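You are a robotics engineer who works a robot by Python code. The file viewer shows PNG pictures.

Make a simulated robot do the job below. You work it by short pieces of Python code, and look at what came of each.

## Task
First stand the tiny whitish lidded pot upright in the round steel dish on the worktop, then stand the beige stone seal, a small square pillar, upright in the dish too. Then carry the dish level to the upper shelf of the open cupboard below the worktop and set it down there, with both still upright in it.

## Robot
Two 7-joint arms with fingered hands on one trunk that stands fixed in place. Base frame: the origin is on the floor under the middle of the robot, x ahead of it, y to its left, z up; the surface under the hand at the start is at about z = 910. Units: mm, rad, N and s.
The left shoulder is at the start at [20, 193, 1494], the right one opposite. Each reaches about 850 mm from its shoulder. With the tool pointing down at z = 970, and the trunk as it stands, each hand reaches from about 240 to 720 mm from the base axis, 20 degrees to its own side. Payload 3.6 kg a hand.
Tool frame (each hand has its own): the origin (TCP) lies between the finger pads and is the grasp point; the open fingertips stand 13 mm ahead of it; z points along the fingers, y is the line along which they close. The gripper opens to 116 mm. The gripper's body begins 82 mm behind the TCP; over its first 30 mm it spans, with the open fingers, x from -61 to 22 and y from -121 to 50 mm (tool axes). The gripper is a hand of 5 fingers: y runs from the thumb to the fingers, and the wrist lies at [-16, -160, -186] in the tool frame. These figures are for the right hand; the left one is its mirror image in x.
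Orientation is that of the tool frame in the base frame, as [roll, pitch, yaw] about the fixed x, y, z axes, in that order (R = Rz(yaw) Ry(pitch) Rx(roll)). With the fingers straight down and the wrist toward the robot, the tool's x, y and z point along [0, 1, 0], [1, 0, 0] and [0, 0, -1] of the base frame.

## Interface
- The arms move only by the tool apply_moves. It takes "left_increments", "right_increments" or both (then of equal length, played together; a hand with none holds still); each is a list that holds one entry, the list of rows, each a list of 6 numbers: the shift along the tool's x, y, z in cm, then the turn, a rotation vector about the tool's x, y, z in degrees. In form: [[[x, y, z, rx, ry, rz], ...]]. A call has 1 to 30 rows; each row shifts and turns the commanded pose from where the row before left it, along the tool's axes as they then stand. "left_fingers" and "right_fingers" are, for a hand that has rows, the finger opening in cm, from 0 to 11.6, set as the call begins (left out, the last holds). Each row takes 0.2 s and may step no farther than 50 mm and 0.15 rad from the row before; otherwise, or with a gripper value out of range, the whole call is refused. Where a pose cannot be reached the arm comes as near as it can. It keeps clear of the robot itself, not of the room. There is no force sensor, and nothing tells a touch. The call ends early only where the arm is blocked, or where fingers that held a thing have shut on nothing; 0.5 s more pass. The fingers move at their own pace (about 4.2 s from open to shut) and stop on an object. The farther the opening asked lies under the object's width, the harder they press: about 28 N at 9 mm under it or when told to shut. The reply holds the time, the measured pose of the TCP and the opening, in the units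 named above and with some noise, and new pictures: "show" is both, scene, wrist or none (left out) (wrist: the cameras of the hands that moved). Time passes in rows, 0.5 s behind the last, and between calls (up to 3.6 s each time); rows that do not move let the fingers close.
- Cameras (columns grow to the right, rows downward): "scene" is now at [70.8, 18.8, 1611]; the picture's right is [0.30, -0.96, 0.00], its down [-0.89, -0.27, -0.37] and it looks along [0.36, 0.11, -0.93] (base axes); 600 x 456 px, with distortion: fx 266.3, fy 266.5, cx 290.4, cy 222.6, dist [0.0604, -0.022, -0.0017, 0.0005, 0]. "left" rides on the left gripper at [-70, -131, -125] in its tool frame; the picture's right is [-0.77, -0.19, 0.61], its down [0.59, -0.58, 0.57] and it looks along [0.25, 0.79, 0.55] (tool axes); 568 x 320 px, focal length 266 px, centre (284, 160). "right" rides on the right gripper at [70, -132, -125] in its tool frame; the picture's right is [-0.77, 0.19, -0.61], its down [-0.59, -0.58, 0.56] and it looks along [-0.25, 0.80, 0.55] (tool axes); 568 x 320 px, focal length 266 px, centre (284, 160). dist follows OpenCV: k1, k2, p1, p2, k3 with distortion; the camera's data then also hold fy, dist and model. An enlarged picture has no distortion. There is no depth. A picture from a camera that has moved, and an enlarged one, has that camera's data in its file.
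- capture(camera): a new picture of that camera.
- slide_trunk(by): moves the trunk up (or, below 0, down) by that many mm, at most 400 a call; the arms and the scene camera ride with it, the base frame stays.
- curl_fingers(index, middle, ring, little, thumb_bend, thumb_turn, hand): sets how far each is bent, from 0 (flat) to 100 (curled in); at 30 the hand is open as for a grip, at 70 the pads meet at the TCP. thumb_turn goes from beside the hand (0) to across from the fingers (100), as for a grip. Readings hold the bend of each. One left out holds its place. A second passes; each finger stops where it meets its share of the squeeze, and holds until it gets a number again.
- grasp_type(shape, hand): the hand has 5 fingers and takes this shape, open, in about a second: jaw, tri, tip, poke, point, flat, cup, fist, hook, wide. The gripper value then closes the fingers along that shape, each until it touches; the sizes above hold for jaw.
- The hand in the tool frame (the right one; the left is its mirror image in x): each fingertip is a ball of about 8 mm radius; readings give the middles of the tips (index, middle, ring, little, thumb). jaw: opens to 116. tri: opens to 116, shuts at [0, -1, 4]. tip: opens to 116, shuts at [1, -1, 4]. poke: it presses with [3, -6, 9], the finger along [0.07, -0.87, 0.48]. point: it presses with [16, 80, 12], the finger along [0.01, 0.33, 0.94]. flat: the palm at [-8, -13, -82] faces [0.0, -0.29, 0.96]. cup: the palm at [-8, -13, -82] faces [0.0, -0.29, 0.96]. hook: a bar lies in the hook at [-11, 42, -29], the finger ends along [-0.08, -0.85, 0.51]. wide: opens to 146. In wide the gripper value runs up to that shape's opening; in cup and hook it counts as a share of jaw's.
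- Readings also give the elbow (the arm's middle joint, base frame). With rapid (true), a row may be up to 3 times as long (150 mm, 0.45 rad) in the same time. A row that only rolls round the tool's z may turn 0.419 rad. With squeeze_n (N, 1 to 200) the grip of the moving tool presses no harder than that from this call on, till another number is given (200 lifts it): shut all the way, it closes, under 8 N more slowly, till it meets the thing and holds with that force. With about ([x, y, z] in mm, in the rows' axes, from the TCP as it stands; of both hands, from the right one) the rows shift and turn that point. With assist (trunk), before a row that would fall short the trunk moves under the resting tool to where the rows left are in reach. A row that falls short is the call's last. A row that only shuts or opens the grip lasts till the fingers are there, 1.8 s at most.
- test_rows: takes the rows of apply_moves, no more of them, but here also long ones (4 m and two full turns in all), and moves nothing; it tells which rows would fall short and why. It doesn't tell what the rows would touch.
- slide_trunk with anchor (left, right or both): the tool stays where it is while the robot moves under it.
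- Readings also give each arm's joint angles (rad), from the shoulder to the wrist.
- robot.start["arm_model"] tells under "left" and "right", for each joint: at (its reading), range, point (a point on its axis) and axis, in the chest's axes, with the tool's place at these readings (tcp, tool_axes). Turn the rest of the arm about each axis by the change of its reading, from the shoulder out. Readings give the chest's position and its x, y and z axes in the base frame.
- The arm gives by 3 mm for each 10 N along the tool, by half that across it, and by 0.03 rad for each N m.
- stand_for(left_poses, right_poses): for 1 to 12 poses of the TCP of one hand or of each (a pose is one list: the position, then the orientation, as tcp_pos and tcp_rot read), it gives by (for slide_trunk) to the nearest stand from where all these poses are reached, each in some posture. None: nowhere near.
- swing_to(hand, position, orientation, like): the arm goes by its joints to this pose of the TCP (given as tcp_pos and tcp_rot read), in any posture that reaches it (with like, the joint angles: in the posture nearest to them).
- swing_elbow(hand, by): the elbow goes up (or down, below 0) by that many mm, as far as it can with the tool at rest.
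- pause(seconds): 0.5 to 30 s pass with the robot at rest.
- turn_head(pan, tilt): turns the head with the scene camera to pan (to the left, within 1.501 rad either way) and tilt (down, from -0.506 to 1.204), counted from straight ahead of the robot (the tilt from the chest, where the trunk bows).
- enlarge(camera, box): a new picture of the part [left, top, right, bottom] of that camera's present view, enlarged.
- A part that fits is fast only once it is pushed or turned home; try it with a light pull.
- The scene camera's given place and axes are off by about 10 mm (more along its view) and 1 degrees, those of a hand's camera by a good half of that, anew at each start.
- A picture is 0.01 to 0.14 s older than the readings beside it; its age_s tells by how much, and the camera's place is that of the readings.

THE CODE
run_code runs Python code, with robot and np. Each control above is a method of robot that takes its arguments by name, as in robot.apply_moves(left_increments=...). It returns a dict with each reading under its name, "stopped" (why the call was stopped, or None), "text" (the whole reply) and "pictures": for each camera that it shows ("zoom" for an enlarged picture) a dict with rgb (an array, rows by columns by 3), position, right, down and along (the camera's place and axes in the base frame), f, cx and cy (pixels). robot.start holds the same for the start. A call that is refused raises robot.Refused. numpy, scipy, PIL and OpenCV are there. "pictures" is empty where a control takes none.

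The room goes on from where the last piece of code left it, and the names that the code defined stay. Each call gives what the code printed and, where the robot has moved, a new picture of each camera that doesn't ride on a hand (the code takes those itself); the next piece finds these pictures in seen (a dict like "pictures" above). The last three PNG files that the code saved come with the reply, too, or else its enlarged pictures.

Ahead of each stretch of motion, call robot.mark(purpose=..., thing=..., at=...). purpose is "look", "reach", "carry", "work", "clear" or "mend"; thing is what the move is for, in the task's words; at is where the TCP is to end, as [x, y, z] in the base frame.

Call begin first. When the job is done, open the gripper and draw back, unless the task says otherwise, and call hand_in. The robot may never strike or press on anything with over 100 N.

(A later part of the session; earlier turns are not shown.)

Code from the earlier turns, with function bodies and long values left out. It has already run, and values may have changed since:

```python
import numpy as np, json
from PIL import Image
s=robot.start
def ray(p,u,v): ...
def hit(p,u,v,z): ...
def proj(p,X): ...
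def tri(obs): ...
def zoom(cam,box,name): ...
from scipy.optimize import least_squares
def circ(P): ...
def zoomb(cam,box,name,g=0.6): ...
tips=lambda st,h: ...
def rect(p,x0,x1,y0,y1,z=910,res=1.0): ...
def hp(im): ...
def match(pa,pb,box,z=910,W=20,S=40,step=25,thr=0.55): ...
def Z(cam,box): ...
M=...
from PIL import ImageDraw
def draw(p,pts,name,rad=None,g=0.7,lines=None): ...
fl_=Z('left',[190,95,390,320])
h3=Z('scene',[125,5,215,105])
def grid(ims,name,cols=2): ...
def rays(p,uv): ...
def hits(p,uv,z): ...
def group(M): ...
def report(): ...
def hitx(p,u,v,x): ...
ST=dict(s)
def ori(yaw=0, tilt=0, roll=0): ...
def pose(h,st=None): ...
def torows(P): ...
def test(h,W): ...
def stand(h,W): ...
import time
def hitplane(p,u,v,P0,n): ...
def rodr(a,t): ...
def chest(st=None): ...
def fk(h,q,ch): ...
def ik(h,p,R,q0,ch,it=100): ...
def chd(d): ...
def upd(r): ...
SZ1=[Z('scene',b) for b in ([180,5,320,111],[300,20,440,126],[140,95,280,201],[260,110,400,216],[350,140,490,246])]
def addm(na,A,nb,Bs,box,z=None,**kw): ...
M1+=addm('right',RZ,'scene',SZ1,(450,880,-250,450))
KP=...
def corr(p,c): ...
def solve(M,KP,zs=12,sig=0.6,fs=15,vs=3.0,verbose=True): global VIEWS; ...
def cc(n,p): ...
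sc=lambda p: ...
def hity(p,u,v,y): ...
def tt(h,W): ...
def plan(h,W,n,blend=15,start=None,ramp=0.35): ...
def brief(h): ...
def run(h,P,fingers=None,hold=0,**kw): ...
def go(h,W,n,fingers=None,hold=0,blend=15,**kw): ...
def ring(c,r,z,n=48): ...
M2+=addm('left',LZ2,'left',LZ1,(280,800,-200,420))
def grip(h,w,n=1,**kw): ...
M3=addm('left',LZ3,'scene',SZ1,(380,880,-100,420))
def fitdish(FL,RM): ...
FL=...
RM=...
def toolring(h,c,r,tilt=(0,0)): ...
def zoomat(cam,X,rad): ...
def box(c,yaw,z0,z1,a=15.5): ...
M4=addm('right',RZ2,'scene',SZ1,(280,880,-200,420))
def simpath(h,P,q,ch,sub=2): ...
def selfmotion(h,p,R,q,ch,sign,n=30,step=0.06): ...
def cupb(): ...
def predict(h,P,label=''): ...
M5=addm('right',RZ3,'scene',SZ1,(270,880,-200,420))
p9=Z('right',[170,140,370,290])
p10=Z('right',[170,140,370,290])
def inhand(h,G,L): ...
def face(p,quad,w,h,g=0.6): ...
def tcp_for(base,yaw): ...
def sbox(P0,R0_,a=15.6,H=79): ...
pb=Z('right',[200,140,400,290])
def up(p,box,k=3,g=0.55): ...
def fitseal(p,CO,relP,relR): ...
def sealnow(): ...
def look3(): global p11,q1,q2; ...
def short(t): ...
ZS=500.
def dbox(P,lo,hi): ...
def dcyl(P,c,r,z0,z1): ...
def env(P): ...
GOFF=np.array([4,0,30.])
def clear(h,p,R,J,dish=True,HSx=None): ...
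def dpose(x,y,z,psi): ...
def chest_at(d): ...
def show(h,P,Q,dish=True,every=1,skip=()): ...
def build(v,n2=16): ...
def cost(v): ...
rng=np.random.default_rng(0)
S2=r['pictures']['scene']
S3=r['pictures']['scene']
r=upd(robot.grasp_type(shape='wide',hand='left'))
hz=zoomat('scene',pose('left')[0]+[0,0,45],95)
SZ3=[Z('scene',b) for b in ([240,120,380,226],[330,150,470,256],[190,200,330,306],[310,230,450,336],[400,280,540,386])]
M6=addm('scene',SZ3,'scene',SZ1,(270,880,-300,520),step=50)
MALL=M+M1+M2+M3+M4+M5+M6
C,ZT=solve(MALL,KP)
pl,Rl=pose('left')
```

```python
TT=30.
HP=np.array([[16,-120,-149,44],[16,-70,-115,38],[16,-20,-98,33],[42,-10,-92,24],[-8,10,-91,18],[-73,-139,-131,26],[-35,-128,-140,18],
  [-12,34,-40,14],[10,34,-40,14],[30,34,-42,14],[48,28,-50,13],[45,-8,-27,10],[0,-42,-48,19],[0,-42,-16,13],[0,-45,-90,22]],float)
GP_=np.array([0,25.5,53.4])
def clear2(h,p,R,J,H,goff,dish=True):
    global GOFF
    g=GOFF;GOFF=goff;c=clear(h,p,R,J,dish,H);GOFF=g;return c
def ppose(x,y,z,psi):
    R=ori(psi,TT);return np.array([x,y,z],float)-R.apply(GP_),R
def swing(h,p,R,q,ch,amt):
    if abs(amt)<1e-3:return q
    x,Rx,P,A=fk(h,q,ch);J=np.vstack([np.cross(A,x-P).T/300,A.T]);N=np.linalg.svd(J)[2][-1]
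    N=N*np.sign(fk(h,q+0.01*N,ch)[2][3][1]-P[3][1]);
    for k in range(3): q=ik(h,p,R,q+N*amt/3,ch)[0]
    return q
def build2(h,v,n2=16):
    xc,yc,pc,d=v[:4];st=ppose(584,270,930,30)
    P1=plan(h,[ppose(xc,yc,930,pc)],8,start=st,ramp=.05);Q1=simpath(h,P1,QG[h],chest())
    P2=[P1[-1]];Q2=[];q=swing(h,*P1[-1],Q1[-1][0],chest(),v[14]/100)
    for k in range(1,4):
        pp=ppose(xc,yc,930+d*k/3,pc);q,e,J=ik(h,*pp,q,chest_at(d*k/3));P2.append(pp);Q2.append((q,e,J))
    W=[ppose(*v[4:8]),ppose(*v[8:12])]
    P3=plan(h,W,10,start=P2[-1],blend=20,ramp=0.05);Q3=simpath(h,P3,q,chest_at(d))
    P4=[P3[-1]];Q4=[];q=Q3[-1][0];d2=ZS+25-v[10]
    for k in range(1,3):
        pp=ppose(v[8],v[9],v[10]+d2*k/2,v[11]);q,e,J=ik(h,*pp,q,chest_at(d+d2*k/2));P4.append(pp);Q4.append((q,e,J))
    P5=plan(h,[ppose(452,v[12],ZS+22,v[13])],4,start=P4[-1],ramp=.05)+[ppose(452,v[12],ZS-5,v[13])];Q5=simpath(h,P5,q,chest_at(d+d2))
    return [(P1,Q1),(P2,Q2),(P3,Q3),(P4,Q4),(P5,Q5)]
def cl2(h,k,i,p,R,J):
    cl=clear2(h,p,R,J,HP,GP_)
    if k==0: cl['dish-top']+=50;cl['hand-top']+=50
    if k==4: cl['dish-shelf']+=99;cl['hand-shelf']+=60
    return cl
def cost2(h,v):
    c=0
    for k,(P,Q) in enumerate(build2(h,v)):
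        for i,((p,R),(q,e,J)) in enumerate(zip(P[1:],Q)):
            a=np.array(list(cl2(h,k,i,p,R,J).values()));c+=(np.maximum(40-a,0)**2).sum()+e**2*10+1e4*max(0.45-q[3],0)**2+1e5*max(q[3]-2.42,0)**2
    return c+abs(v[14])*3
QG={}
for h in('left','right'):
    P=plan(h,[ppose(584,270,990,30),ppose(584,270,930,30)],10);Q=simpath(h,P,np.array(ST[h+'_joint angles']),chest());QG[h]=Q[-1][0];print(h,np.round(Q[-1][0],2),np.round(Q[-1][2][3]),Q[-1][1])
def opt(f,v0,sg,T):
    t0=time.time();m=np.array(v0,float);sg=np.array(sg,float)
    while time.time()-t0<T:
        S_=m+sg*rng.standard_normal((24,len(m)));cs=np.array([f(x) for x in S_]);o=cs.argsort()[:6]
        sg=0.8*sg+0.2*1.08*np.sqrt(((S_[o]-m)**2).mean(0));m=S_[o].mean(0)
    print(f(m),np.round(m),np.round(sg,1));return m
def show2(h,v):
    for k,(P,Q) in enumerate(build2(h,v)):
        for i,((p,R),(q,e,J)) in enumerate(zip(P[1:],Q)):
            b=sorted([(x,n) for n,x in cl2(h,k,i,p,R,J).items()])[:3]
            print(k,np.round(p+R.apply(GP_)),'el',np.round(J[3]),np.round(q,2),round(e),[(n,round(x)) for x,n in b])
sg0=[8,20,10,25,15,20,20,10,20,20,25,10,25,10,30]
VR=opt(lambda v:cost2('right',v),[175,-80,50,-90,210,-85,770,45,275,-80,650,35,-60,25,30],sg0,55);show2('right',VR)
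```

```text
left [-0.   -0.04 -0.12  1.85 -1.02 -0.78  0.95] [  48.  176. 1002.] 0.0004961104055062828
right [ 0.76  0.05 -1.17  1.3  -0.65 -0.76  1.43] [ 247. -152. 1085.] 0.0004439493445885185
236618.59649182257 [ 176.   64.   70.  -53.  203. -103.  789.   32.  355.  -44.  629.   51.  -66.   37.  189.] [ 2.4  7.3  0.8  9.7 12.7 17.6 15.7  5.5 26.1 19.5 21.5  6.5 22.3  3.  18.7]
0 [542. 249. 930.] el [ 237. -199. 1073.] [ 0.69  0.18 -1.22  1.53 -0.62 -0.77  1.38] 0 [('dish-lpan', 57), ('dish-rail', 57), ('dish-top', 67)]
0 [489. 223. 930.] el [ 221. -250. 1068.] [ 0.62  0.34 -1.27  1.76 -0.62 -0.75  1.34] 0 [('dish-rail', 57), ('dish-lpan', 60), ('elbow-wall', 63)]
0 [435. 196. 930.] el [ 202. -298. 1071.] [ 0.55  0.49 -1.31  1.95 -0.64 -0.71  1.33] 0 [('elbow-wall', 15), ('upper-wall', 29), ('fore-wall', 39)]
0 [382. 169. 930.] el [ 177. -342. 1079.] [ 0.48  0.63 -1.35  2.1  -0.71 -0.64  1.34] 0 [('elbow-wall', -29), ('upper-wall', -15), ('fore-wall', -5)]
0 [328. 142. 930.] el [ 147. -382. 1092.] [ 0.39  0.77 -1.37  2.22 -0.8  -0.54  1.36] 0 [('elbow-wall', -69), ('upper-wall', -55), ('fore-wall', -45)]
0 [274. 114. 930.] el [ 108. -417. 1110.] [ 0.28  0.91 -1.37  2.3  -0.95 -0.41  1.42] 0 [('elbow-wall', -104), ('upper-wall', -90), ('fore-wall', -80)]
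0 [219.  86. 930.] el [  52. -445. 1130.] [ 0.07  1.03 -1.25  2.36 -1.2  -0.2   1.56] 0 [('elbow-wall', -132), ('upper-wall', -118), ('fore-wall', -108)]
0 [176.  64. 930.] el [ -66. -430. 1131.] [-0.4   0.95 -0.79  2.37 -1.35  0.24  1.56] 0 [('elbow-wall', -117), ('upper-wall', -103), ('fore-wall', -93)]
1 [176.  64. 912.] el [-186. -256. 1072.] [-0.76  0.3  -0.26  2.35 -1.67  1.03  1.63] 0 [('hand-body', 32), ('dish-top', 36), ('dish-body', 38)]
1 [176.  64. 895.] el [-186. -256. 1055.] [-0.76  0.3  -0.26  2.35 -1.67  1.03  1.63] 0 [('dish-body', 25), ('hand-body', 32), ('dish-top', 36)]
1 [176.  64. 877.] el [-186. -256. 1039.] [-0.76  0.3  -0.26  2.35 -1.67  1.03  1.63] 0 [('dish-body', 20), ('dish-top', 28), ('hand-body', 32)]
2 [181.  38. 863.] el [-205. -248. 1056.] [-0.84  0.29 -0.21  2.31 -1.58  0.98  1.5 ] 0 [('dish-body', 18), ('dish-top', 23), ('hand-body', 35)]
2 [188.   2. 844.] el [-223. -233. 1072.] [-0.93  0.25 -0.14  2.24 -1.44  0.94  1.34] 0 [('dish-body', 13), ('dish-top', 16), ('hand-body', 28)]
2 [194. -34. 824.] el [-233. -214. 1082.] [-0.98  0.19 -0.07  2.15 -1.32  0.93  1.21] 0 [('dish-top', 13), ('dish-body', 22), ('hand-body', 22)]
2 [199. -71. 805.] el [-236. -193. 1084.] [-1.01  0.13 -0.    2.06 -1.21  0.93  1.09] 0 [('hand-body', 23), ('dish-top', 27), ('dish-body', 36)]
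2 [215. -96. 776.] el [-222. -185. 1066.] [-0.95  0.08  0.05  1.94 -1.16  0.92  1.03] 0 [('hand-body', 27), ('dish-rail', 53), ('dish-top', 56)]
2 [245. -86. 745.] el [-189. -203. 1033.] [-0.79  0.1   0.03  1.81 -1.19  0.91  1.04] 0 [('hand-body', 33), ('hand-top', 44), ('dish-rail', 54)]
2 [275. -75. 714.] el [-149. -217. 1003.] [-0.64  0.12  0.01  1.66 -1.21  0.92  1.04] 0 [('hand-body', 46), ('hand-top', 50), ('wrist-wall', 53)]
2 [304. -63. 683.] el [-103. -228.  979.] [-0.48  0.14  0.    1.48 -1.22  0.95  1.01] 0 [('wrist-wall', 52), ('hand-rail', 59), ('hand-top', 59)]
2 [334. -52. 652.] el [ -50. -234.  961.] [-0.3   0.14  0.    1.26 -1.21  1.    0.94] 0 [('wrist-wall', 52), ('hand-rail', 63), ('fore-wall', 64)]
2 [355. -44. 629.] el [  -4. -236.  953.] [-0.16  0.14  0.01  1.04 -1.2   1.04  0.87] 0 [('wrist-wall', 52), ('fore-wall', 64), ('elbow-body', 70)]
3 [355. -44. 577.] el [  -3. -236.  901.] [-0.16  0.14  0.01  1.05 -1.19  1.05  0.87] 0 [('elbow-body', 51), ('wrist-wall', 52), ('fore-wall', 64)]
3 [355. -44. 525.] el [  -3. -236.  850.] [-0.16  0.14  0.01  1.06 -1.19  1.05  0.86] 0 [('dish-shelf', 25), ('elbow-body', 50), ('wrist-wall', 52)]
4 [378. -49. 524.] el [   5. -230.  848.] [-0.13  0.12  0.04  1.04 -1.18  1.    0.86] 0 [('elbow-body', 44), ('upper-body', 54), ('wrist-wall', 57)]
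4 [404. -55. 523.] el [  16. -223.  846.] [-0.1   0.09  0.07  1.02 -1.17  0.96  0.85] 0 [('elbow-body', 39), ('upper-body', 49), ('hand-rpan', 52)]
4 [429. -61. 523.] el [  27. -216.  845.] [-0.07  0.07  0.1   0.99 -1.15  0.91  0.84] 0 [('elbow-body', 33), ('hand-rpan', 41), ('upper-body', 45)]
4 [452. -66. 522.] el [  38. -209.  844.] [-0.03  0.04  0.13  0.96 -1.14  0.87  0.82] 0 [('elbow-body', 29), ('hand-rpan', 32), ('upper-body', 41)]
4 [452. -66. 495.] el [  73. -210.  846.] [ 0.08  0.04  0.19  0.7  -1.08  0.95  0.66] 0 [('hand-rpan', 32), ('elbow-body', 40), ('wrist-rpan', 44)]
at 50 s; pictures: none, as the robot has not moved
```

```python
VL=opt(lambda v:cost2('left',v),[175,80,-45,-60,210,70,790,-35,275,70,650,-30,80,-20,0],sg0,55);show2('left',VL)
```

```text
6950.625056860865 [171.  68. -57. -20. 180.  70. 802. -38. 423.  64. 648. -29.  93. -23. -36.] [ 9.  19.6  6.7 15.4  9.6  7.5 19.2  3.3 16.4  9.7 10.8  1.9 12.9  2.1 14.3]
0 [545. 248. 930.] el [  -6.  205. 1003.] [-0.17  0.06 -0.18  2.02 -0.84 -0.68  0.85] 0 [('elbow-body', 53), ('dish-lpan', 57), ('dish-rail', 57)]
0 [496. 221. 930.] el [ -65.  254. 1020.] [-0.35  0.23 -0.24  2.17 -0.66 -0.56  0.8 ] 0 [('dish-rail', 57), ('dish-lpan', 60), ('dish-top', 67)]
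0 [444. 193. 930.] el [-113.  303. 1054.] [-0.5   0.41 -0.26  2.26 -0.55 -0.39  0.82] 0 [('dish-rail', 57), ('dish-top', 67), ('hand-rail', 70)]
0 [390. 166. 930.] el [-147.  341. 1097.] [-0.64  0.57 -0.26  2.31 -0.5  -0.19  0.84] 0 [('dish-rail', 57), ('dish-top', 67), ('hand-rail', 80)]
0 [335. 138. 930.] el [-169.  369. 1138.] [-0.76  0.7  -0.24  2.32 -0.49  0.04  0.85] 0 [('dish-rail', 57), ('dish-top', 67), ('hand-top', 89)]
0 [278. 112. 930.] el [-179.  390. 1173.] [-0.85  0.8  -0.24  2.31 -0.5   0.25  0.84] 0 [('dish-rail', 57), ('dish-top', 67), ('hand-body', 95)]
0 [219.  87. 930.] el [-179.  408. 1202.] [-0.9   0.9  -0.25  2.29 -0.52  0.42  0.82] 0 [('dish-top', 67), ('dish-rail', 78), ('dish-body', 84)]
0 [171.  68. 930.] el [-172.  422. 1219.] [-0.93  0.98 -0.28  2.29 -0.56  0.53  0.8 ] 0 [('dish-body', 44), ('hand-body', 88), ('dish-top', 94)]
1 [171.  68. 923.] el [-196.  393. 1199.] [-0.96  0.84 -0.19  2.28 -0.78  0.62  1.  ] 0 [('dish-top', 42), ('dish-body', 44), ('hand-body', 87)]
1 [171.  68. 916.] el [-196.  393. 1192.] [-0.96  0.84 -0.19  2.28 -0.78  0.62  1.  ] 0 [('dish-body', 40), ('dish-top', 41), ('hand-body', 87)]
1 [171.  68. 910.] el [-195.  393. 1186.] [-0.96  0.84 -0.19  2.28 -0.78  0.62  1.  ] 0 [('dish-body', 34), ('dish-top', 41), ('hand-body', 87)]
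2 [174.  68. 882.] el [-210.  365. 1168.] [-0.97  0.73 -0.22  2.2  -0.79  0.63  0.92] 0 [('dish-body', 19), ('dish-top', 31), ('hand-body', 70)]
2 [177.  69. 845.] el [-224.  325. 1147.] [-0.97  0.58 -0.25  2.08 -0.78  0.65  0.82] 0 [('dish-body', 15), ('dish-top', 27), ('wrist-door', 46)]
2 [184.  70. 809.] el [-227.  286. 1125.] [-0.95  0.44 -0.25  1.94 -0.76  0.68  0.72] 0 [('dish-body', 21), ('hand-body', 26), ('dish-top', 31)]
2 [215.  69. 780.] el [-207.  273. 1095.] [-0.85  0.37 -0.26  1.84 -0.76  0.65  0.71] 0 [('hand-body', 12), ('wrist-door', 26), ('fore-door', 38)]
2 [251.  68. 757.] el [-180.  268. 1067.] [-0.74  0.33 -0.27  1.75 -0.76  0.62  0.72] 0 [('hand-body', 9), ('wrist-door', 25), ('hand-top', 34)]
2 [287.  67. 734.] el [-150.  261. 1042.] [-0.62  0.29 -0.27  1.64 -0.76  0.6   0.71] 0 [('hand-body', 14), ('wrist-door', 29), ('hand-top', 34)]
2 [324.  67. 711.] el [-116.  252. 1020.] [-0.51  0.24 -0.25  1.51 -0.75  0.6   0.7 ] 0 [('hand-body', 27), ('hand-top', 32), ('wrist-door', 32)]
2 [360.  66. 688.] el [ -80.  240. 1003.] [-0.39  0.19 -0.22  1.35 -0.74  0.62  0.67] 0 [('wrist-door', 36), ('hand-rail', 36), ('hand-top', 43)]
2 [396.  65. 665.] el [-38. 227. 989.] [-0.27  0.13 -0.17  1.17 -0.72  0.65  0.61] 0 [('hand-rail', 38), ('wrist-door', 39), ('fore-door', 51)]
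2 [423.  64. 648.] el [ -2. 218. 983.] [-0.16  0.09 -0.12  1.   -0.7   0.69  0.56] 0 [('wrist-door', 42), ('hand-rail', 46), ('fore-door', 54)]
3 [423.  64. 587.] el [ -2. 218. 921.] [-0.16  0.09 -0.12  1.01 -0.7   0.69  0.56] 0 [('elbow-body', 39), ('wrist-door', 42), ('hand-body', 47)]
3 [423.  64. 525.] el [ -2. 218. 860.] [-0.16  0.09 -0.12  1.03 -0.7   0.69  0.55] 0 [('dish-shelf', 25), ('elbow-body', 31), ('hand-shelf', 42)]
4 [430.  71. 524.] el [  1. 215. 859.] [-0.15  0.08 -0.1   1.01 -0.69  0.69  0.54] 0 [('elbow-body', 29), ('wrist-door', 41), ('upper-body', 43)]
4 [438.  78. 523.] el [  5. 213. 859.] [-0.14  0.07 -0.08  1.   -0.68  0.68  0.53] 0 [('elbow-body', 27), ('wrist-door', 41), ('upper-body', 41)]
4 [445.  86. 523.] el [  9. 210. 858.] [-0.12  0.06 -0.06  0.99 -0.67  0.68  0.52] 0 [('elbow-body', 25), ('upper-body', 39), ('wrist-door', 40)]
4 [452.  93. 522.] el [ 13. 208. 858.] [-0.11  0.05 -0.04  0.97 -0.66  0.67  0.51] 0 [('elbow-body', 23), ('upper-body', 37), ('wrist-door', 40)]
4 [452.  93. 495.] el [ 49. 203. 856.] [-0.    0.03  0.04  0.71 -0.62  0.81  0.4 ] 0 [('elbow-body', 26), ('hand-body', 38), ('wrist-door', 40)]
at 50 s; pictures: none, as the robot has not moved
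```

```python
robot.mark(purpose='reach',thing='round steel dish',at=[574,283,942])
r=upd(robot.curl_fingers(index=12,middle=12,ring=12,little=12,thumb_bend=27,thumb_turn=98,hand='left'));brief('left')
hz=zoomat('scene',pose('left')[0]+[15,-5,45],90)
draw(sc(hz),tips(ST,'left'),'a.png',8,g=0.6)
L6=robot.capture(camera='left')['pictures']['left'];draw(corr(L6,C['left']),tips(ST,'left'),'b.png',8,g=0.6)
```

```text
left t 51.4 pos [ 529.2  488.  1029.3] err [-0.8  3.  -0.7] [-0.32 -0.15  0.12] w 151.9 bend [16.0, 22.0, 21.0, 15.0, 37.0, 95.0] 
 tips [[-11.1, 92.0, -10.6], [10.8, 85.2, -1.3], [30.7, 82.3, -8.0], [52.2, 76.4, -30.6], [-3.1, -74.6, 0.6]] 
 q [0.283, 1.089, 0.105, 1.222, 1.576, -1.093, -0.791] elbow [121.7, 467.2, 1185.4] chest [8.9, 0.8, 1314.3] stopped None
at 51 s; pictures: scene, a.png, b.png
```

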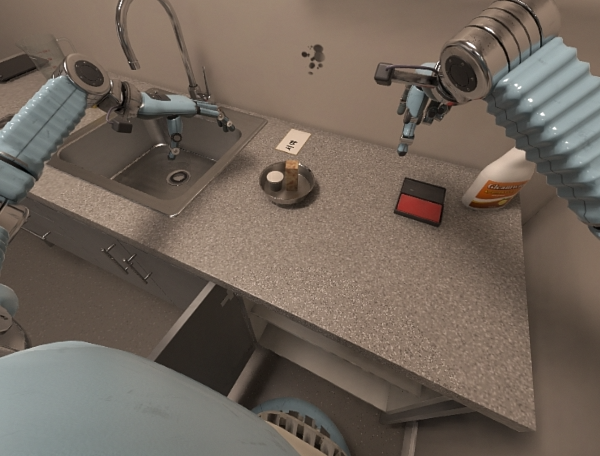

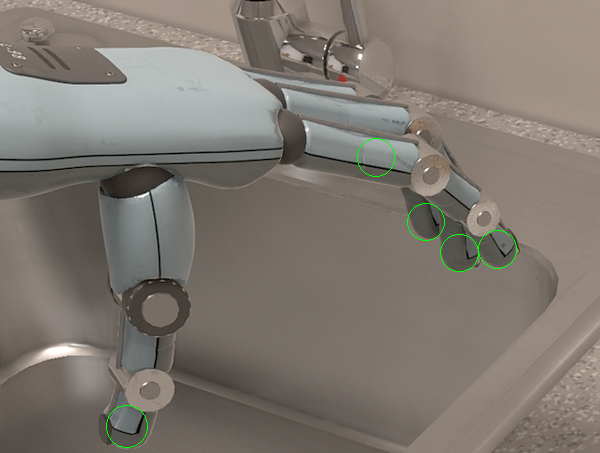

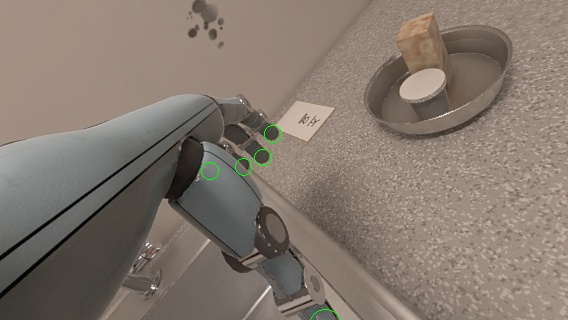

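```python
def rimfit(views,z0=None):
    def f(x): return np.concatenate([[np.linalg.norm(hit(p,*t,x[2])[:2]-x[:2])-x[3] for t in pts] for p,pts in views])
    R_=least_squares(f,[584,270,953,74.3],loss='soft_l1');return R_.x
dx=fitdish(FL,RM);DISH=dx[:2].copy();ZF=ZT+dx[2];ZR=ZT+dx[4];RR=dx[5];print(ZT,ZF,ZR,RR)
PSI=-65;RC=ori(PSI,-6)
mid=np.array([3,14,-8.])
ph=np.r_[DISH,ZR+22]-RC.apply(mid);print(ph)
W=[(ph+[-3,8,62],RC),(ph,RC)]
P=plan('left',W,13,blend=12);Q=predict('left',P)
robot.mark(purpose='reach',thing='round steel dish',at=[574,283,942])
r=run('left',P)
def look4(rad=100):
    global hz,rz,lz
    hz=zoomat('scene',[*DISH,985],rad);rz=Z('right',[0,110,200,260]);lz=Z('left',[200,100,480,320])
    T_=tips(ST,'left');LL=[ring(DISH,RR,ZR)]
    draw(sc(hz),T_,'a.png',8,g=0.6,lines=LL);draw(corr(rz,C['right']),T_,'b.png',8,g=0.6,lines=LL);draw(corr(lz,C['left']),T_,'c.png',8,g=0.6,lines=LL)
    print('tips r,h',np.round(np.c_[np.linalg.norm(T_[:,:2]-DISH,axis=1)-RR,T_[:,2]-ZR],1).tolist())
look4()
```

```text
[582.8 269.4  12.1  62.8  40.1  74.2] [-0.2 -0.1  0.6  0.2 -0.3 -0.1 -0.1  0.2  0.2  1.1 -0.   0.5 -0.3 -0.3  1.   0.2  0.8 -0.9 -0.6 -0.4 -2.4 -0.  -0.3  0.4  0.5 -0.4  3.3 -0.6 -0.6
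  0.9 -0.   0.4 -0.4  0.9  0.4 -0.4  0.1 -0.1 -0.3  0.3  0.4  0.1 -1.3 -0.6  1.1 -0.  -0.2  0.1 -0.   0.2 -0.5 -0.8  1.  -0.1  0.4 -0.9 -1.9 -0.1
  0.5]
913.8455098162718 925.9036048681197 953.9879953117578 74.23033077614008
[573.82172364 281.50091894 969.49521863]
 elbow min [ 121.  383. 1172.] max [ 242.  465. 1192.] end [ 242.  383. 1172.] [ 0.72  0.8  -0.28  0.99  1.54 -1.36 -1.22] err 0.0
["left joints allow a turn about the tool's z of: [0.175, -2.967]"]
left t 54.5 pos [572.8 282.7 969.5] err [-1.   1.2  0. ] [-0.09 -0.1   0.21] w 160.4 bend [12.0, 15.0, 12.0, 23.0, 37.0, 95.0] 
 tips [[-10.9, 97.5, -14.9], [10.9, 101.1, -6.2], [32.2, 99.5, -15.5], [49.3, 72.2, -25.4], [-3.0, -76.0, 0.1]] 
 q [0.707, 0.792, -0.253, 0.997, 1.525, -1.367, -1.22] elbow [240.3, 380.8, 1165.7] chest [9.0, 0.5, 1314.3] stopped None
tips r,h [[9.2, 20.3], [11.0, 11.3], [14.8, 20.8], [-0.1, 33.4], [17.9, 23.2]]
at 55 s; pictures: scene, a.png, b.png, c.png
```

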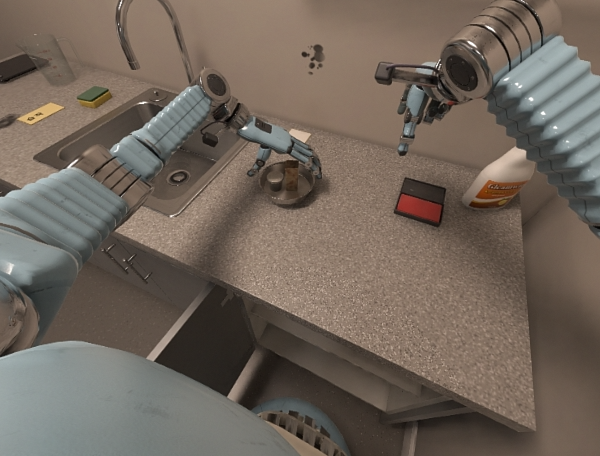

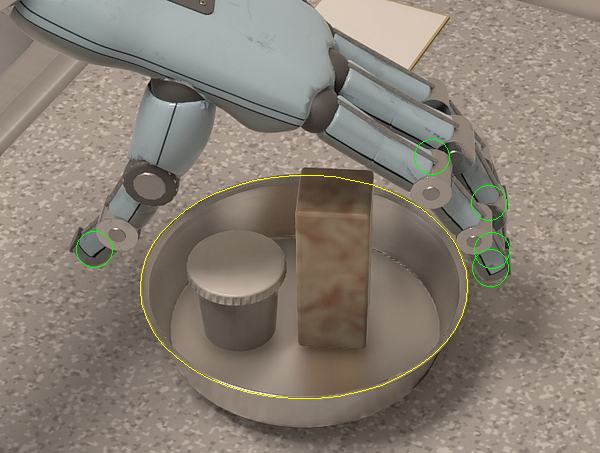

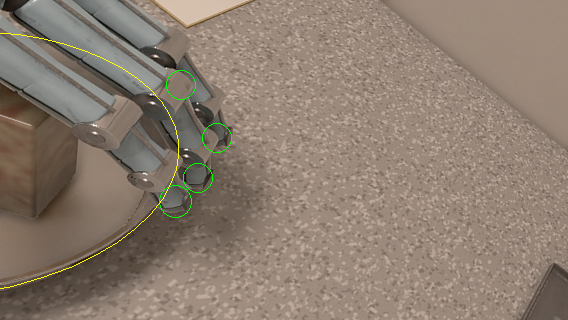

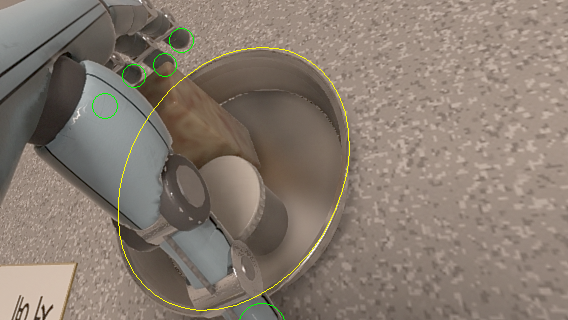

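```python
def joints(p,L):
    pl,Rl=pose('left');o={}
    for nm,uv,xx in L:
        X=hitplane(sc(p),*uv,pl+Rl.apply([xx,0,0]),Rl.apply([1,0,0]));o[nm]=Rl.inv().apply(X-pl);print(nm,np.round(o[nm],1),'z',round(X[2],1))
    return o
o=joints(hz,[('MCP',(320,110),-20),('PIP',(430,192),-23),('DIP',(474,242),-20),('tip',(490,267),-11),('tMCP',(150,186),-18),('tIP',(117,236),-14),('ttip',(95,249),-3)])
print(robot.start['text'][-1500:])
```

```text
MCP [-20.   14.1 -96.3] z 1063.8
PIP [-23.   62.6 -63.3] z 1026.1
DIP [-20.   85.7 -36.5] z 997.0
tip [-11.   97.1 -15.5] z 975.0
tMCP [-18.  -51.4 -50.2] z 1024.6
tIP [-14.  -65.2 -18.4] z 994.5
ttip [ -3.  -75.8  -0.3] z 977.5
t: 0.0
left_tcp_pos: [464.1, 377.5, 1215.0]
left_tcp_rot: [-3.14, 0.0, 1.569]
left_grip_width: 115.8
left_shape: jaw
left_bend: [30.0, 30.0, 30.0, 30.0, 30.0, 98.0]
left_fingertips: [[-8.7, 65.9, 4.9], [9.9, 65.9, 5.7], [28.2, 66.0, 0.0], [44.4, 66.1, -20.0], [-0.3, -66.8, 4.3]]
left_joint angles: [-0.038, 0.864, 0.227, 2.056, 0.78, -1.189, 0.236]
left_elbow: [36.8, 432.5, 1296.5]
right_tcp_pos: [590.1, -99.4, 1113.6]
right_tcp_rot: [-3.14, 0.0, 1.571]
right_grip_width: 115.9
right_shape: jaw
right_bend: [30.0, 30.0, 30.0, 30.0, 30.0, 98.0]
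right_fingertips: [[8.7, 66.5, 4.8], [-10.1, 66.3, 5.6], [-27.5, 65.7, 0.2], [-44.3, 66.7, -20.2], [-0.5, -66.5, 4.1]]
right_joint angles: [0.627, 0.574, -0.785, 1.651, 0.171, -1.15, 0.991]
right_elbow: [225.0, -324.3, 1289.8]
trunk travel left (down, up): [-687.0, 76.0]
chest position: [1.0, 1.1, 1495.4]
chest axes: [[1.0, 0.0, -0.0018], [0.0, 1.0, -0.0002], [0.0018, 0.0002, 1.0]]
head pan, tilt: [0.3, 1.187]
at 55 s; pictures: none, as the robot has not moved
```

```python
r=upd(robot.curl_fingers(index=10,middle=8,ring=12,thumb_bend=33,thumb_turn=100,hand='left'));brief('left')
look4()
```

```text
left t 55.8 pos [572.8 282.8 969.6] err [-1.   1.3  0.1] [-0.09 -0.1   0.21] w 162.4 bend [10.0, 10.0, 12.0, 23.0, 37.0, 98.0] 
 tips [[-11.2, 101.8, -18.4], [11.1, 109.9, -13.1], [32.2, 99.5, -15.5], [49.3, 72.2, -25.4], [2.2, -73.8, -0.1]] 
 q [0.707, 0.794, -0.253, 0.998, 1.525, -1.367, -1.22] elbow [240.3, 380.8, 1165.7] chest [9.0, 0.6, 1314.3] stopped None
tips r,h [[13.7, 23.5], [20.4, 17.4], [14.8, 20.9], [-0.2, 33.5], [15.6, 23.3]]
at 56 s; pictures: scene, a.png, b.png, c.png
```

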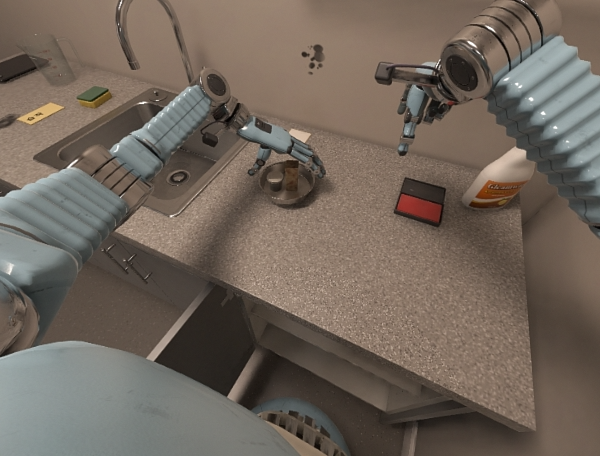

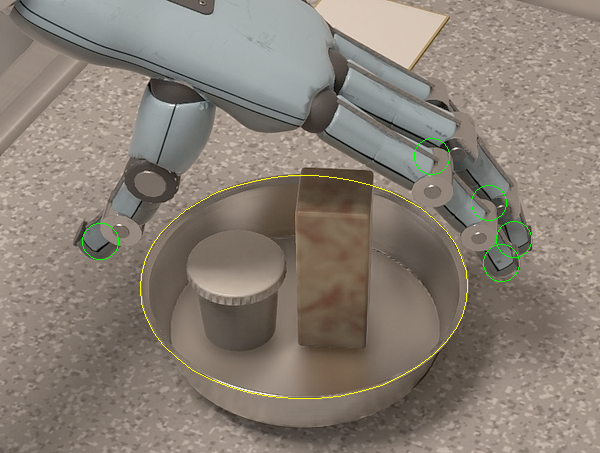

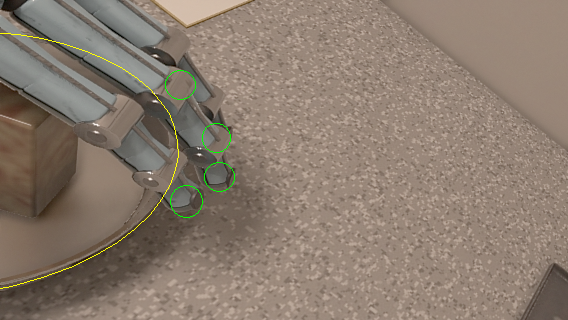

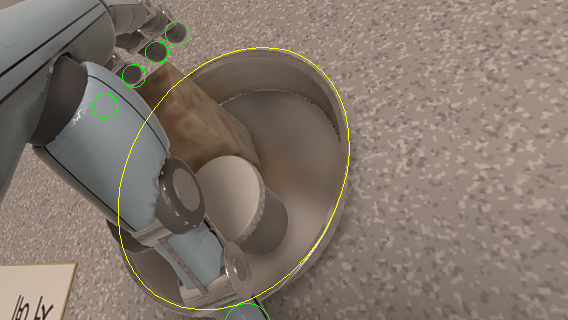

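```python
tr=Z('right',[200,150,420,320]);tl=Z('left',[180,150,400,320])
draw(corr(tr,C['right']),tips(ST,'right'),'a.png',8,g=0.6);draw(corr(tl,C['left']),tips(ST,'left'),'b.png',8,g=0.6)
th=zoomat('scene',tips(ST,'left')[4]+[5,-12,25],55);draw(sc(th),tips(ST,'left'),'c.png',8,g=0.6)
```

```text
at 56 s; pictures: a.png, b.png, c.png
```

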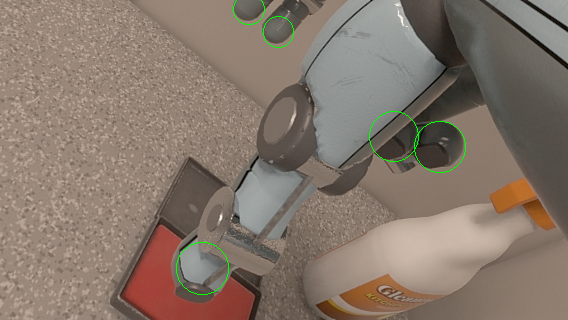

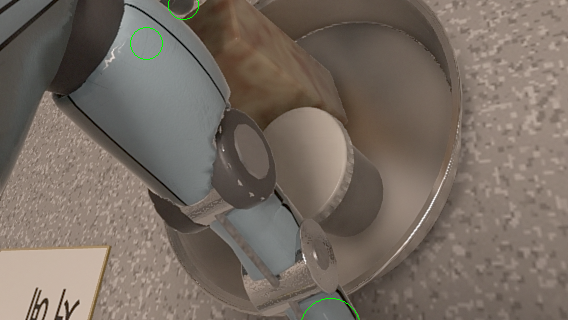

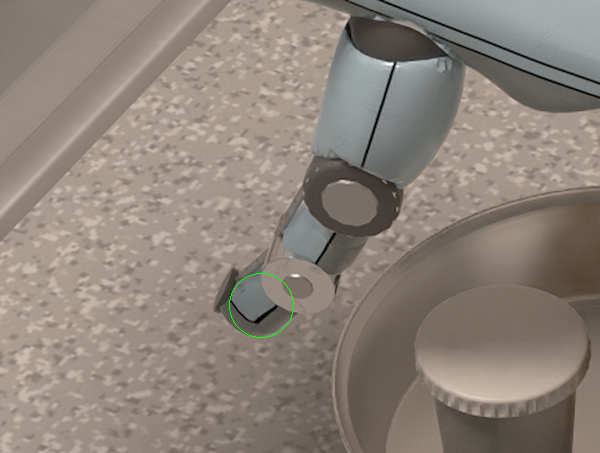

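```python
pr,Rr=pose('right');pl,Rl=pose('left')
for nm,uv,xx in [('tMCP',(280,122),16),('tIP',(213,220),11.5)]:
    X=hitplane(corr(tr,C['right']),*uv,pr+Rr.apply([xx,0,0]),Rr.apply([1,0,0]));print('R',nm,np.round(Rr.inv().apply(X-pr),1))
for nm,a,b in [('tMCP',(252,151),(351,203)),('tIP',(321,254),(298,286))]:
    X,e=tri([(corr(tl,C['left']),*a),(sc(th),*b)]);print('L',nm,np.round(Rl.inv().apply(X-pl),1),np.round(e,1))
p0_,R00=pose('left',s)
for nm,a,b in [('tMCP',(256,188),(218,258)),('tIP',(315,273),(224,358))]:
    X,e=tri([(cc('left',fl_),*a),(sc(h3),*b)]);print('L0',nm,np.round(R00.inv().apply(X-p0_),1),np.round(e,1))
```

```text
R tMCP [ 16.  -49.7 -47.7]
R tIP [ 11.5 -64.9 -16.6]
L tMCP [-14.9 -51.2 -48.8] [0. 0.]
L tIP [ -9.3 -64.  -17.1] [0.2 0.2]
L0 tMCP [-17.1 -50.3 -51.3] [0.1 0.1]
L0 tIP [-13.8 -67.5 -21.1] [0.5 0.5]
at 56 s; pictures: none, as the robot has not moved
```

```python
fz=zoomat('scene',pl+Rl.apply([-10,48,-55]),50);frz=Z('right',[0,125,107,215])
draw(sc(fz),[],'a.png',g=0.55);draw(frz,[],'b.png',g=0.55)
flz=Z('left',[200,90,380,191]);draw(flz,[],'c.png',g=0.55)
```

```text
at 56 s; pictures: a.png, b.png, c.png
```

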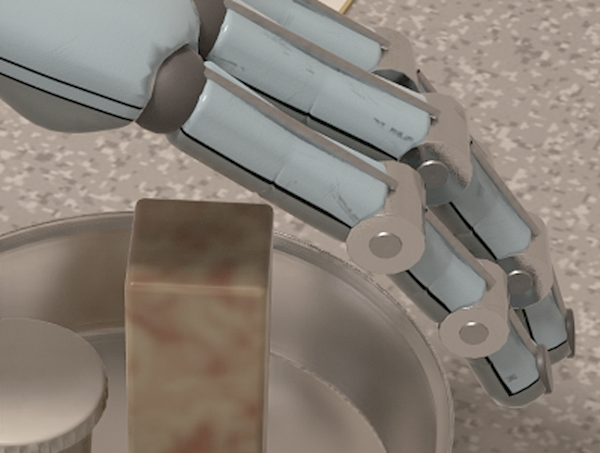

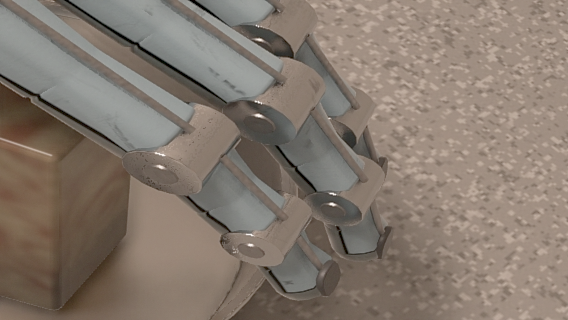

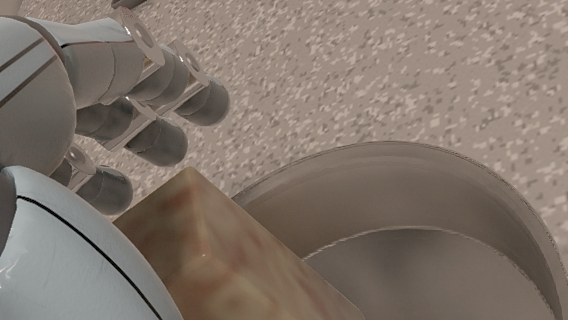

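```python
A_,B_,C_=sc(fz),corr(frz,C['right']),corr(flz,C['left'])
tool=lambda X:np.round(Rl.inv().apply(X-pl),1)
PIP,e=tri([(A_,385,244),(B_,161,176),(C_,140,38)]);print('PIP',tool(PIP),np.round(e,1))
DIP,e=tri([(A_,472,333),(B_,249,251),(C_,190,63)]);print('DIP',tool(DIP),np.round(e,1))
K1,e=tri([(A_,270,291),(C_,190,166),(B_,54,160)]);print('seal far corner',np.round(K1,1),tool(K1),np.round(e,1))
K2,e=tri([(A_,125,284),(C_,203,259)]);print('seal near corner',np.round(K2,1),tool(K2),np.round(e,1))
print('far left corner',tool(hit(A_,273,205,K1[2])))
TIP,e=tri([(A_,512,376),(B_,298,275),(C_,206,102)]);print('tip',tool(TIP),np.round(e,1),ST['left_fingertips'][0])
print('MCP',tool(hitplane(A_,172,88,pl+Rl.apply([-9,0,0]),Rl.apply([1,0,0]))))
for nm,p,uvs in (('scene',A_,[(170,143),(345,240)]),('right',B_,[(0,78),(122,158)]),('left',C_,[(80,108),(125,97)]),('scene top',A_,[(212,66),(385,168)])):
    o,d1=ray(p,*uvs[0]);d2=ray(p,*uvs[1])[1];n=np.cross(d1,d2);n/=np.linalg.norm(n);nt=Rl.inv().apply(n)
    if nt[2]<0:n=-n;nt=-nt
    print(nm,np.round(nt,2),'support from axis',[round((o-(pl+Rl.apply(X)))@n,1) for X in ([-9,14,-93],[-10,tool(PIP)[1],tool(PIP)[2]])])
```

```text
PIP [-20.6  63.1 -62.4] [1.  0.9 1. ]
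DIP [-19.8  86.3 -39.4] [1.1 0.9 0.8]
seal far corner [ 580.3  237.7 1005. ] [-12.4  40.1 -39.7] [1.8 0.5 1.6]
seal near corner [ 570.7  266.8 1003.9] [ -8.7  10.  -35.6] [0.5 0.5]
far left corner [ 17.   43.  -39.9]
tip [-11.9  99.2 -21.1] [1.2 1.  0.7] [-11.2, 101.8, -18.4]
MCP [ -9.   15.  -88.5]
scene [-0.54 -0.4   0.74] support from axis [np.float64(13.0), np.float64(9.2)]
right [-0.83 -0.28  0.48] support from axis [np.float64(12.4), np.float64(10.9)]
left [ 0.42 -0.45  0.79] support from axis [np.float64(10.1), np.float64(8.3)]
scene top [-0.51 -0.42  0.75] support from axis [np.float64(-5.1), np.float64(-8.2)]
at 56 s; pictures: none, as the robot has not moved
```

```python
print(tool(np.r_[DISH,ZR]))
RC=ori(PSI,-4.5);mid=np.array([5,14.0,-7.3])
pg=np.r_[DISH,ZR]-RC.apply(mid)+[0.6,-0.8,0];print(pg)
robot.mark(purpose='reach',thing='round steel dish',at=[float(round(x)) for x in pg])
before=zoomat('scene',[*DISH,965],70)
r=go('left',[(pg,RC)],7)
look4(75)
```

```text
[ 3.3 17.9 13.9]
[572.70628498 279.64728585 947.80892612]
["left joints allow a turn about the tool's z of: [0.175, -2.967]"]
left t 57.7 pos [572.2 282.  946.9] err [-0.5  2.4 -0.9] [ 0.08 -0.03 -0.02] w 162.1 bend [10.0, 8.0, 12.0, 23.0, 37.0, 98.0] 
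 tips [[-11.0, 101.9, -17.9], [11.2, 115.2, -15.0], [32.2, 99.5, -15.5], [49.3, 72.2, -25.4], [0.4, -74.2, 1.1]] 
 q [0.691, 0.761, -0.244, 0.939, 1.532, -1.34, -1.288] elbow [241.1, 379.8, 1158.5] chest [8.9, 0.6, 1314.3] stopped None
tips r,h [[14.2, 2.6], [26.1, -1.3], [14.8, 0.5], [-0.7, 12.5], [15.8, -2.3]]
at 58 s; pictures: scene, a.png, b.png, c.png
```

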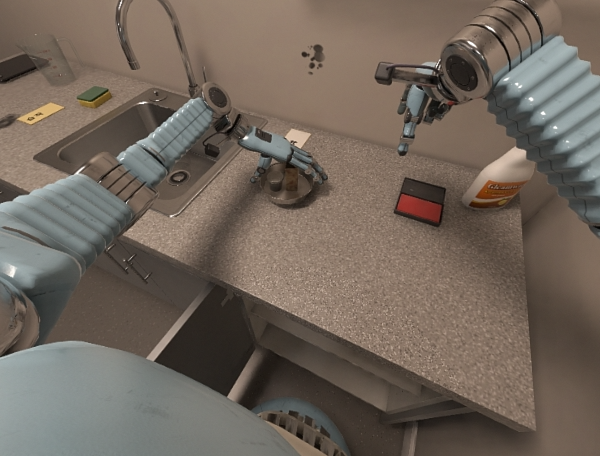

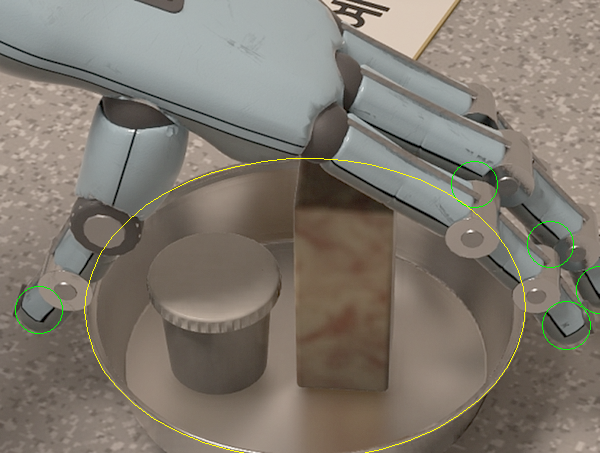

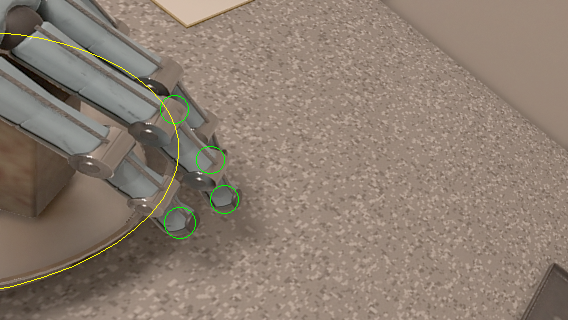

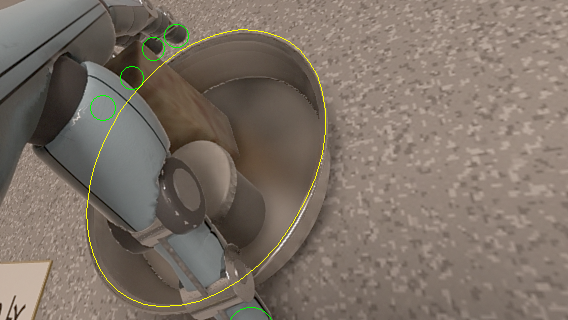

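```python
r=upd(robot.apply_moves(left_increments=[[[0.]*6]],squeeze_n=22))
r=upd(robot.curl_fingers(index=24,middle=26,ring=25,thumb_bend=47,hand='left'));brief('left')
r=upd(robot.pause(seconds=2.0));brief('left')
look4(80)
```

```text
left t 59.7 pos [574.5 276.3 954.6] err [ 1.8 -3.3  6.8] [-0.26 -0.38  0.04] w 136.1 bend [19.0, 18.0, 21.0, 11.0, 38.0, 100.0] 
 tips [[-9.6, 85.8, -3.4], [9.8, 92.6, 0.8], [28.9, 83.0, -4.3], [52.5, 79.4, -34.6], [3.4, -65.1, -0.2]] 
 q [0.695, 0.763, -0.244, 0.951, 1.534, -1.342, -1.278] elbow [241.4, 376.3, 1160.0] chest [9.2, -0.7, 1314.4] stopped None
left t 61.7 pos [574.6 276.5 954.9] err [ 1.9 -3.1  7.1] [-0.22 -0.48 -0.02] w 135.0 bend [19.0, 18.0, 21.0, 11.0, 38.0, 100.0] 
 tips [[-9.6, 85.8, -3.4], [9.8, 92.6, 0.8], [28.9, 83.0, -4.3], [52.5, 79.4, -34.6], [3.9, -64.0, 3.1]] 
 q [0.696, 0.763, -0.244, 0.951, 1.536, -1.342, -1.278] elbow [241.4, 376.3, 1160.0] chest [9.5, -0.8, 1314.2] stopped None
tips r,h [[3.0, -1.9], [8.4, -6.5], [3.0, -0.6], [12.1, 30.1], [-0.3, 2.4]]
at 62 s; pictures: scene, a.png, b.png, c.png
```

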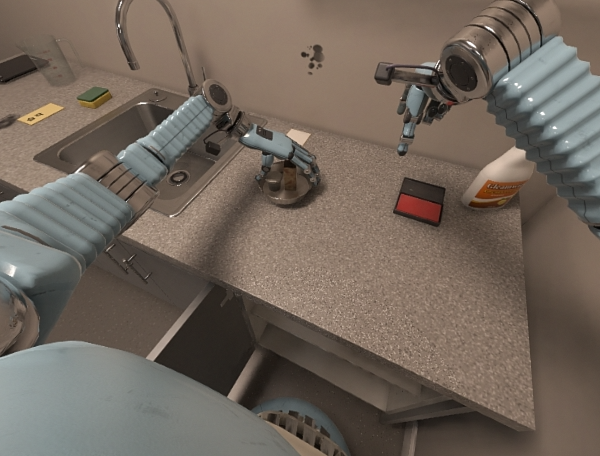

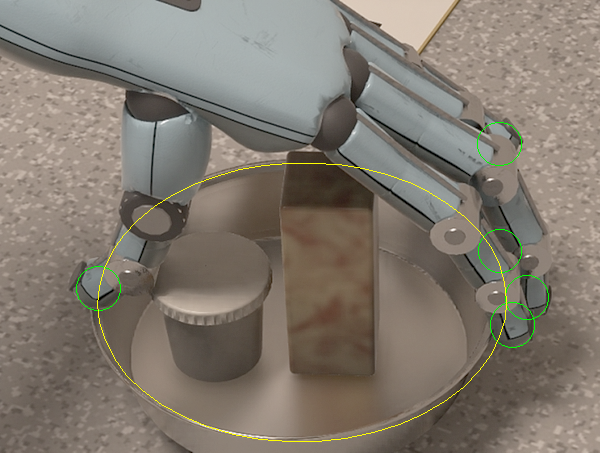

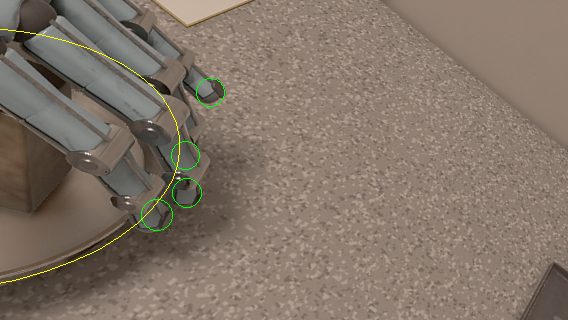

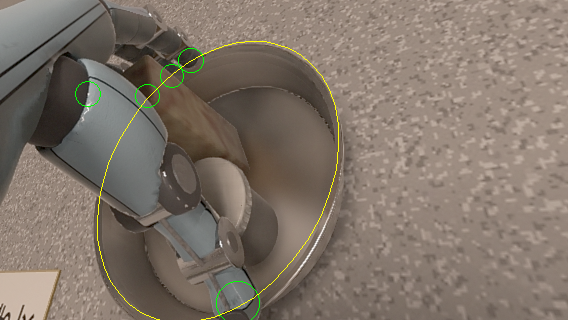

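```python
pl,Rl=pose('left')
o=joints(hz,[('MCP',(338,115),-9),('PIP',(455,236),-20),('DIP',(496,296),-18.5),('tip',(513,324),-9.6),('tMCP',(151,220),-14),('tIP',(128,278),-8.5),('ttip',(98,288),3)])
def ang(a,b): return round(float(np.degrees(np.arctan2(b[2]-a[2],b[1]-a[1]))),1)
print(ang(o['MCP'],o['PIP']),ang(o['PIP'],o['DIP']),ang(o['DIP'],o['tip']),'thumb',ang(o['tMCP'],o['tIP']),ang(o['tIP'],o['ttip']))
# the right thumb in earlier pictures (camera fixed in the tool frame)
def intool(p,uv,xx):
    v=dict(p);v.update(position=np.array([70,-132,-125.]),right=np.array([-.77,.19,-.61]),down=np.array([-.59,-.58,.56]),along=np.array([-.25,.8,.55]))
    pr,Rr=pose('right');v.update(position=Rr.inv().apply(tr['position']-pr),right=Rr.inv().apply(tr['right']),down=Rr.inv().apply(tr['down']),along=Rr.inv().apply(tr['along']))
    return np.round(hitplane(corr(v,C['right']),*uv,np.array([xx,0,0.]),np.array([1,0,0.])),1)
print('open49',intool(p9,(372,92),16),intool(p9,(313,158),11.5),[-33.5,4.8])
print('light',intool(p10,(367,88),16),intool(p10,(313,143),11.5),[-23.3,4.6])
print('firm',intool(pb,(314,78),16),intool(pb,(257.5,129),11.5),[-19.3,3.4])
th=zoomat('scene',tips(ST,'left')[4]+[8,-15,10],42);draw(sc(th),[],'a.png',8,g=0.6)
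fz=zoomat('scene',tips(ST,'left')[0]+[-5,10,20],45);draw(sc(fz),[],'b.png',g=0.6)
tl=Z('left',[230,200,400,320]);draw(tl,[],'c.png',g=0.6)
```

```text
MCP [ -9.   16.3 -90.2] z 1043.7
PIP [-20.   58.7 -52. ] z 1002.5
DIP [-18.5  76.4 -24.8] z 974.1
tip [-9.6 85.9 -3.8] z 952.5
tMCP [-14.  -43.8 -45.8] z 1003.7
tIP [ -8.5 -52.2 -14. ] z 972.6
ttip [  3.  -64.1   2.2] z 957.3
42.0 56.9 65.8 thumb 104.9 126.1
open49 [ 16.  -17.9 -43.7] [ 11.5 -20.1 -11.1] [-33.5, 4.8]
light [ 16.  -13.8 -40.8] [ 11.5 -11.7  -8.5] [-23.3, 4.6]
firm [ 16.  -13.  -45.6] [ 11.5  -7.3 -11.7] [-19.3, 3.4]
at 62 s; pictures: a.png, b.png, c.png
```

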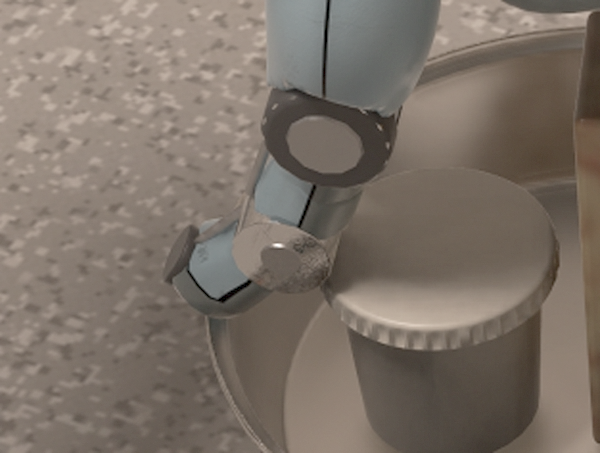

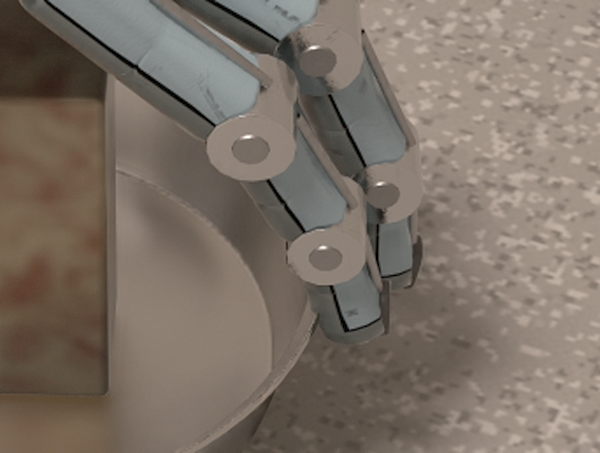

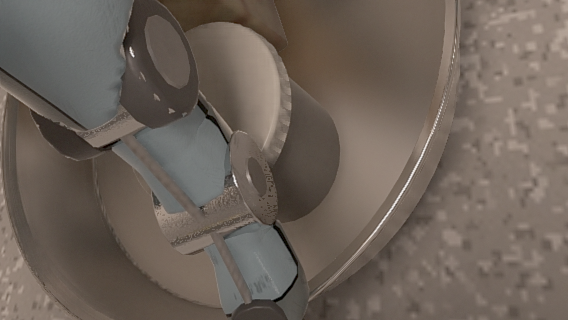

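```python
import os,glob
fs=sorted(glob.glob('*.png')+glob.glob('*/*.png'));print(len(fs),fs[:5],fs[-12:])
for f in fs:
    im=Image.open(f)
    if im.info and 'zoom' in f: last=(f,im.info)
print(last)
```

```text
231 ['a.png', 'b.png', 'c.png', 'e1.png', 'e2.png'] ['pics/350_zoom.png', 'r.png', 'z1.png', 'zc.png', 'zcl.png', 'zd.png', 'ze.png', 'zi.png', 'zl.png', 'zp.png', 'zr.png', 'zs.png']
Traceback (most recent call last):
  File "code74", line 7, in <module>
    print(last)
          ^^^^
NameError: name 'last' is not defined
at 62 s; pictures: none, as the robot has not moved
```

```python
fs=sorted(glob.glob('pics/*zoom.png'))
im=Image.open(fs[-1]);im.load();print(im.info)
sel=[f for f in fs if 170<=int(f[5:8])<=250]
ims=[]
for f in sel:
    t=Image.open(f).convert('RGB').resize((200,130));ImageDraw.Draw(t).text((3,3),f[5:8],fill=(255,255,0));ims.append(t)
grid(ims,'a.png',6)
```

```text
{}
at 62 s; pictures: a.png
```

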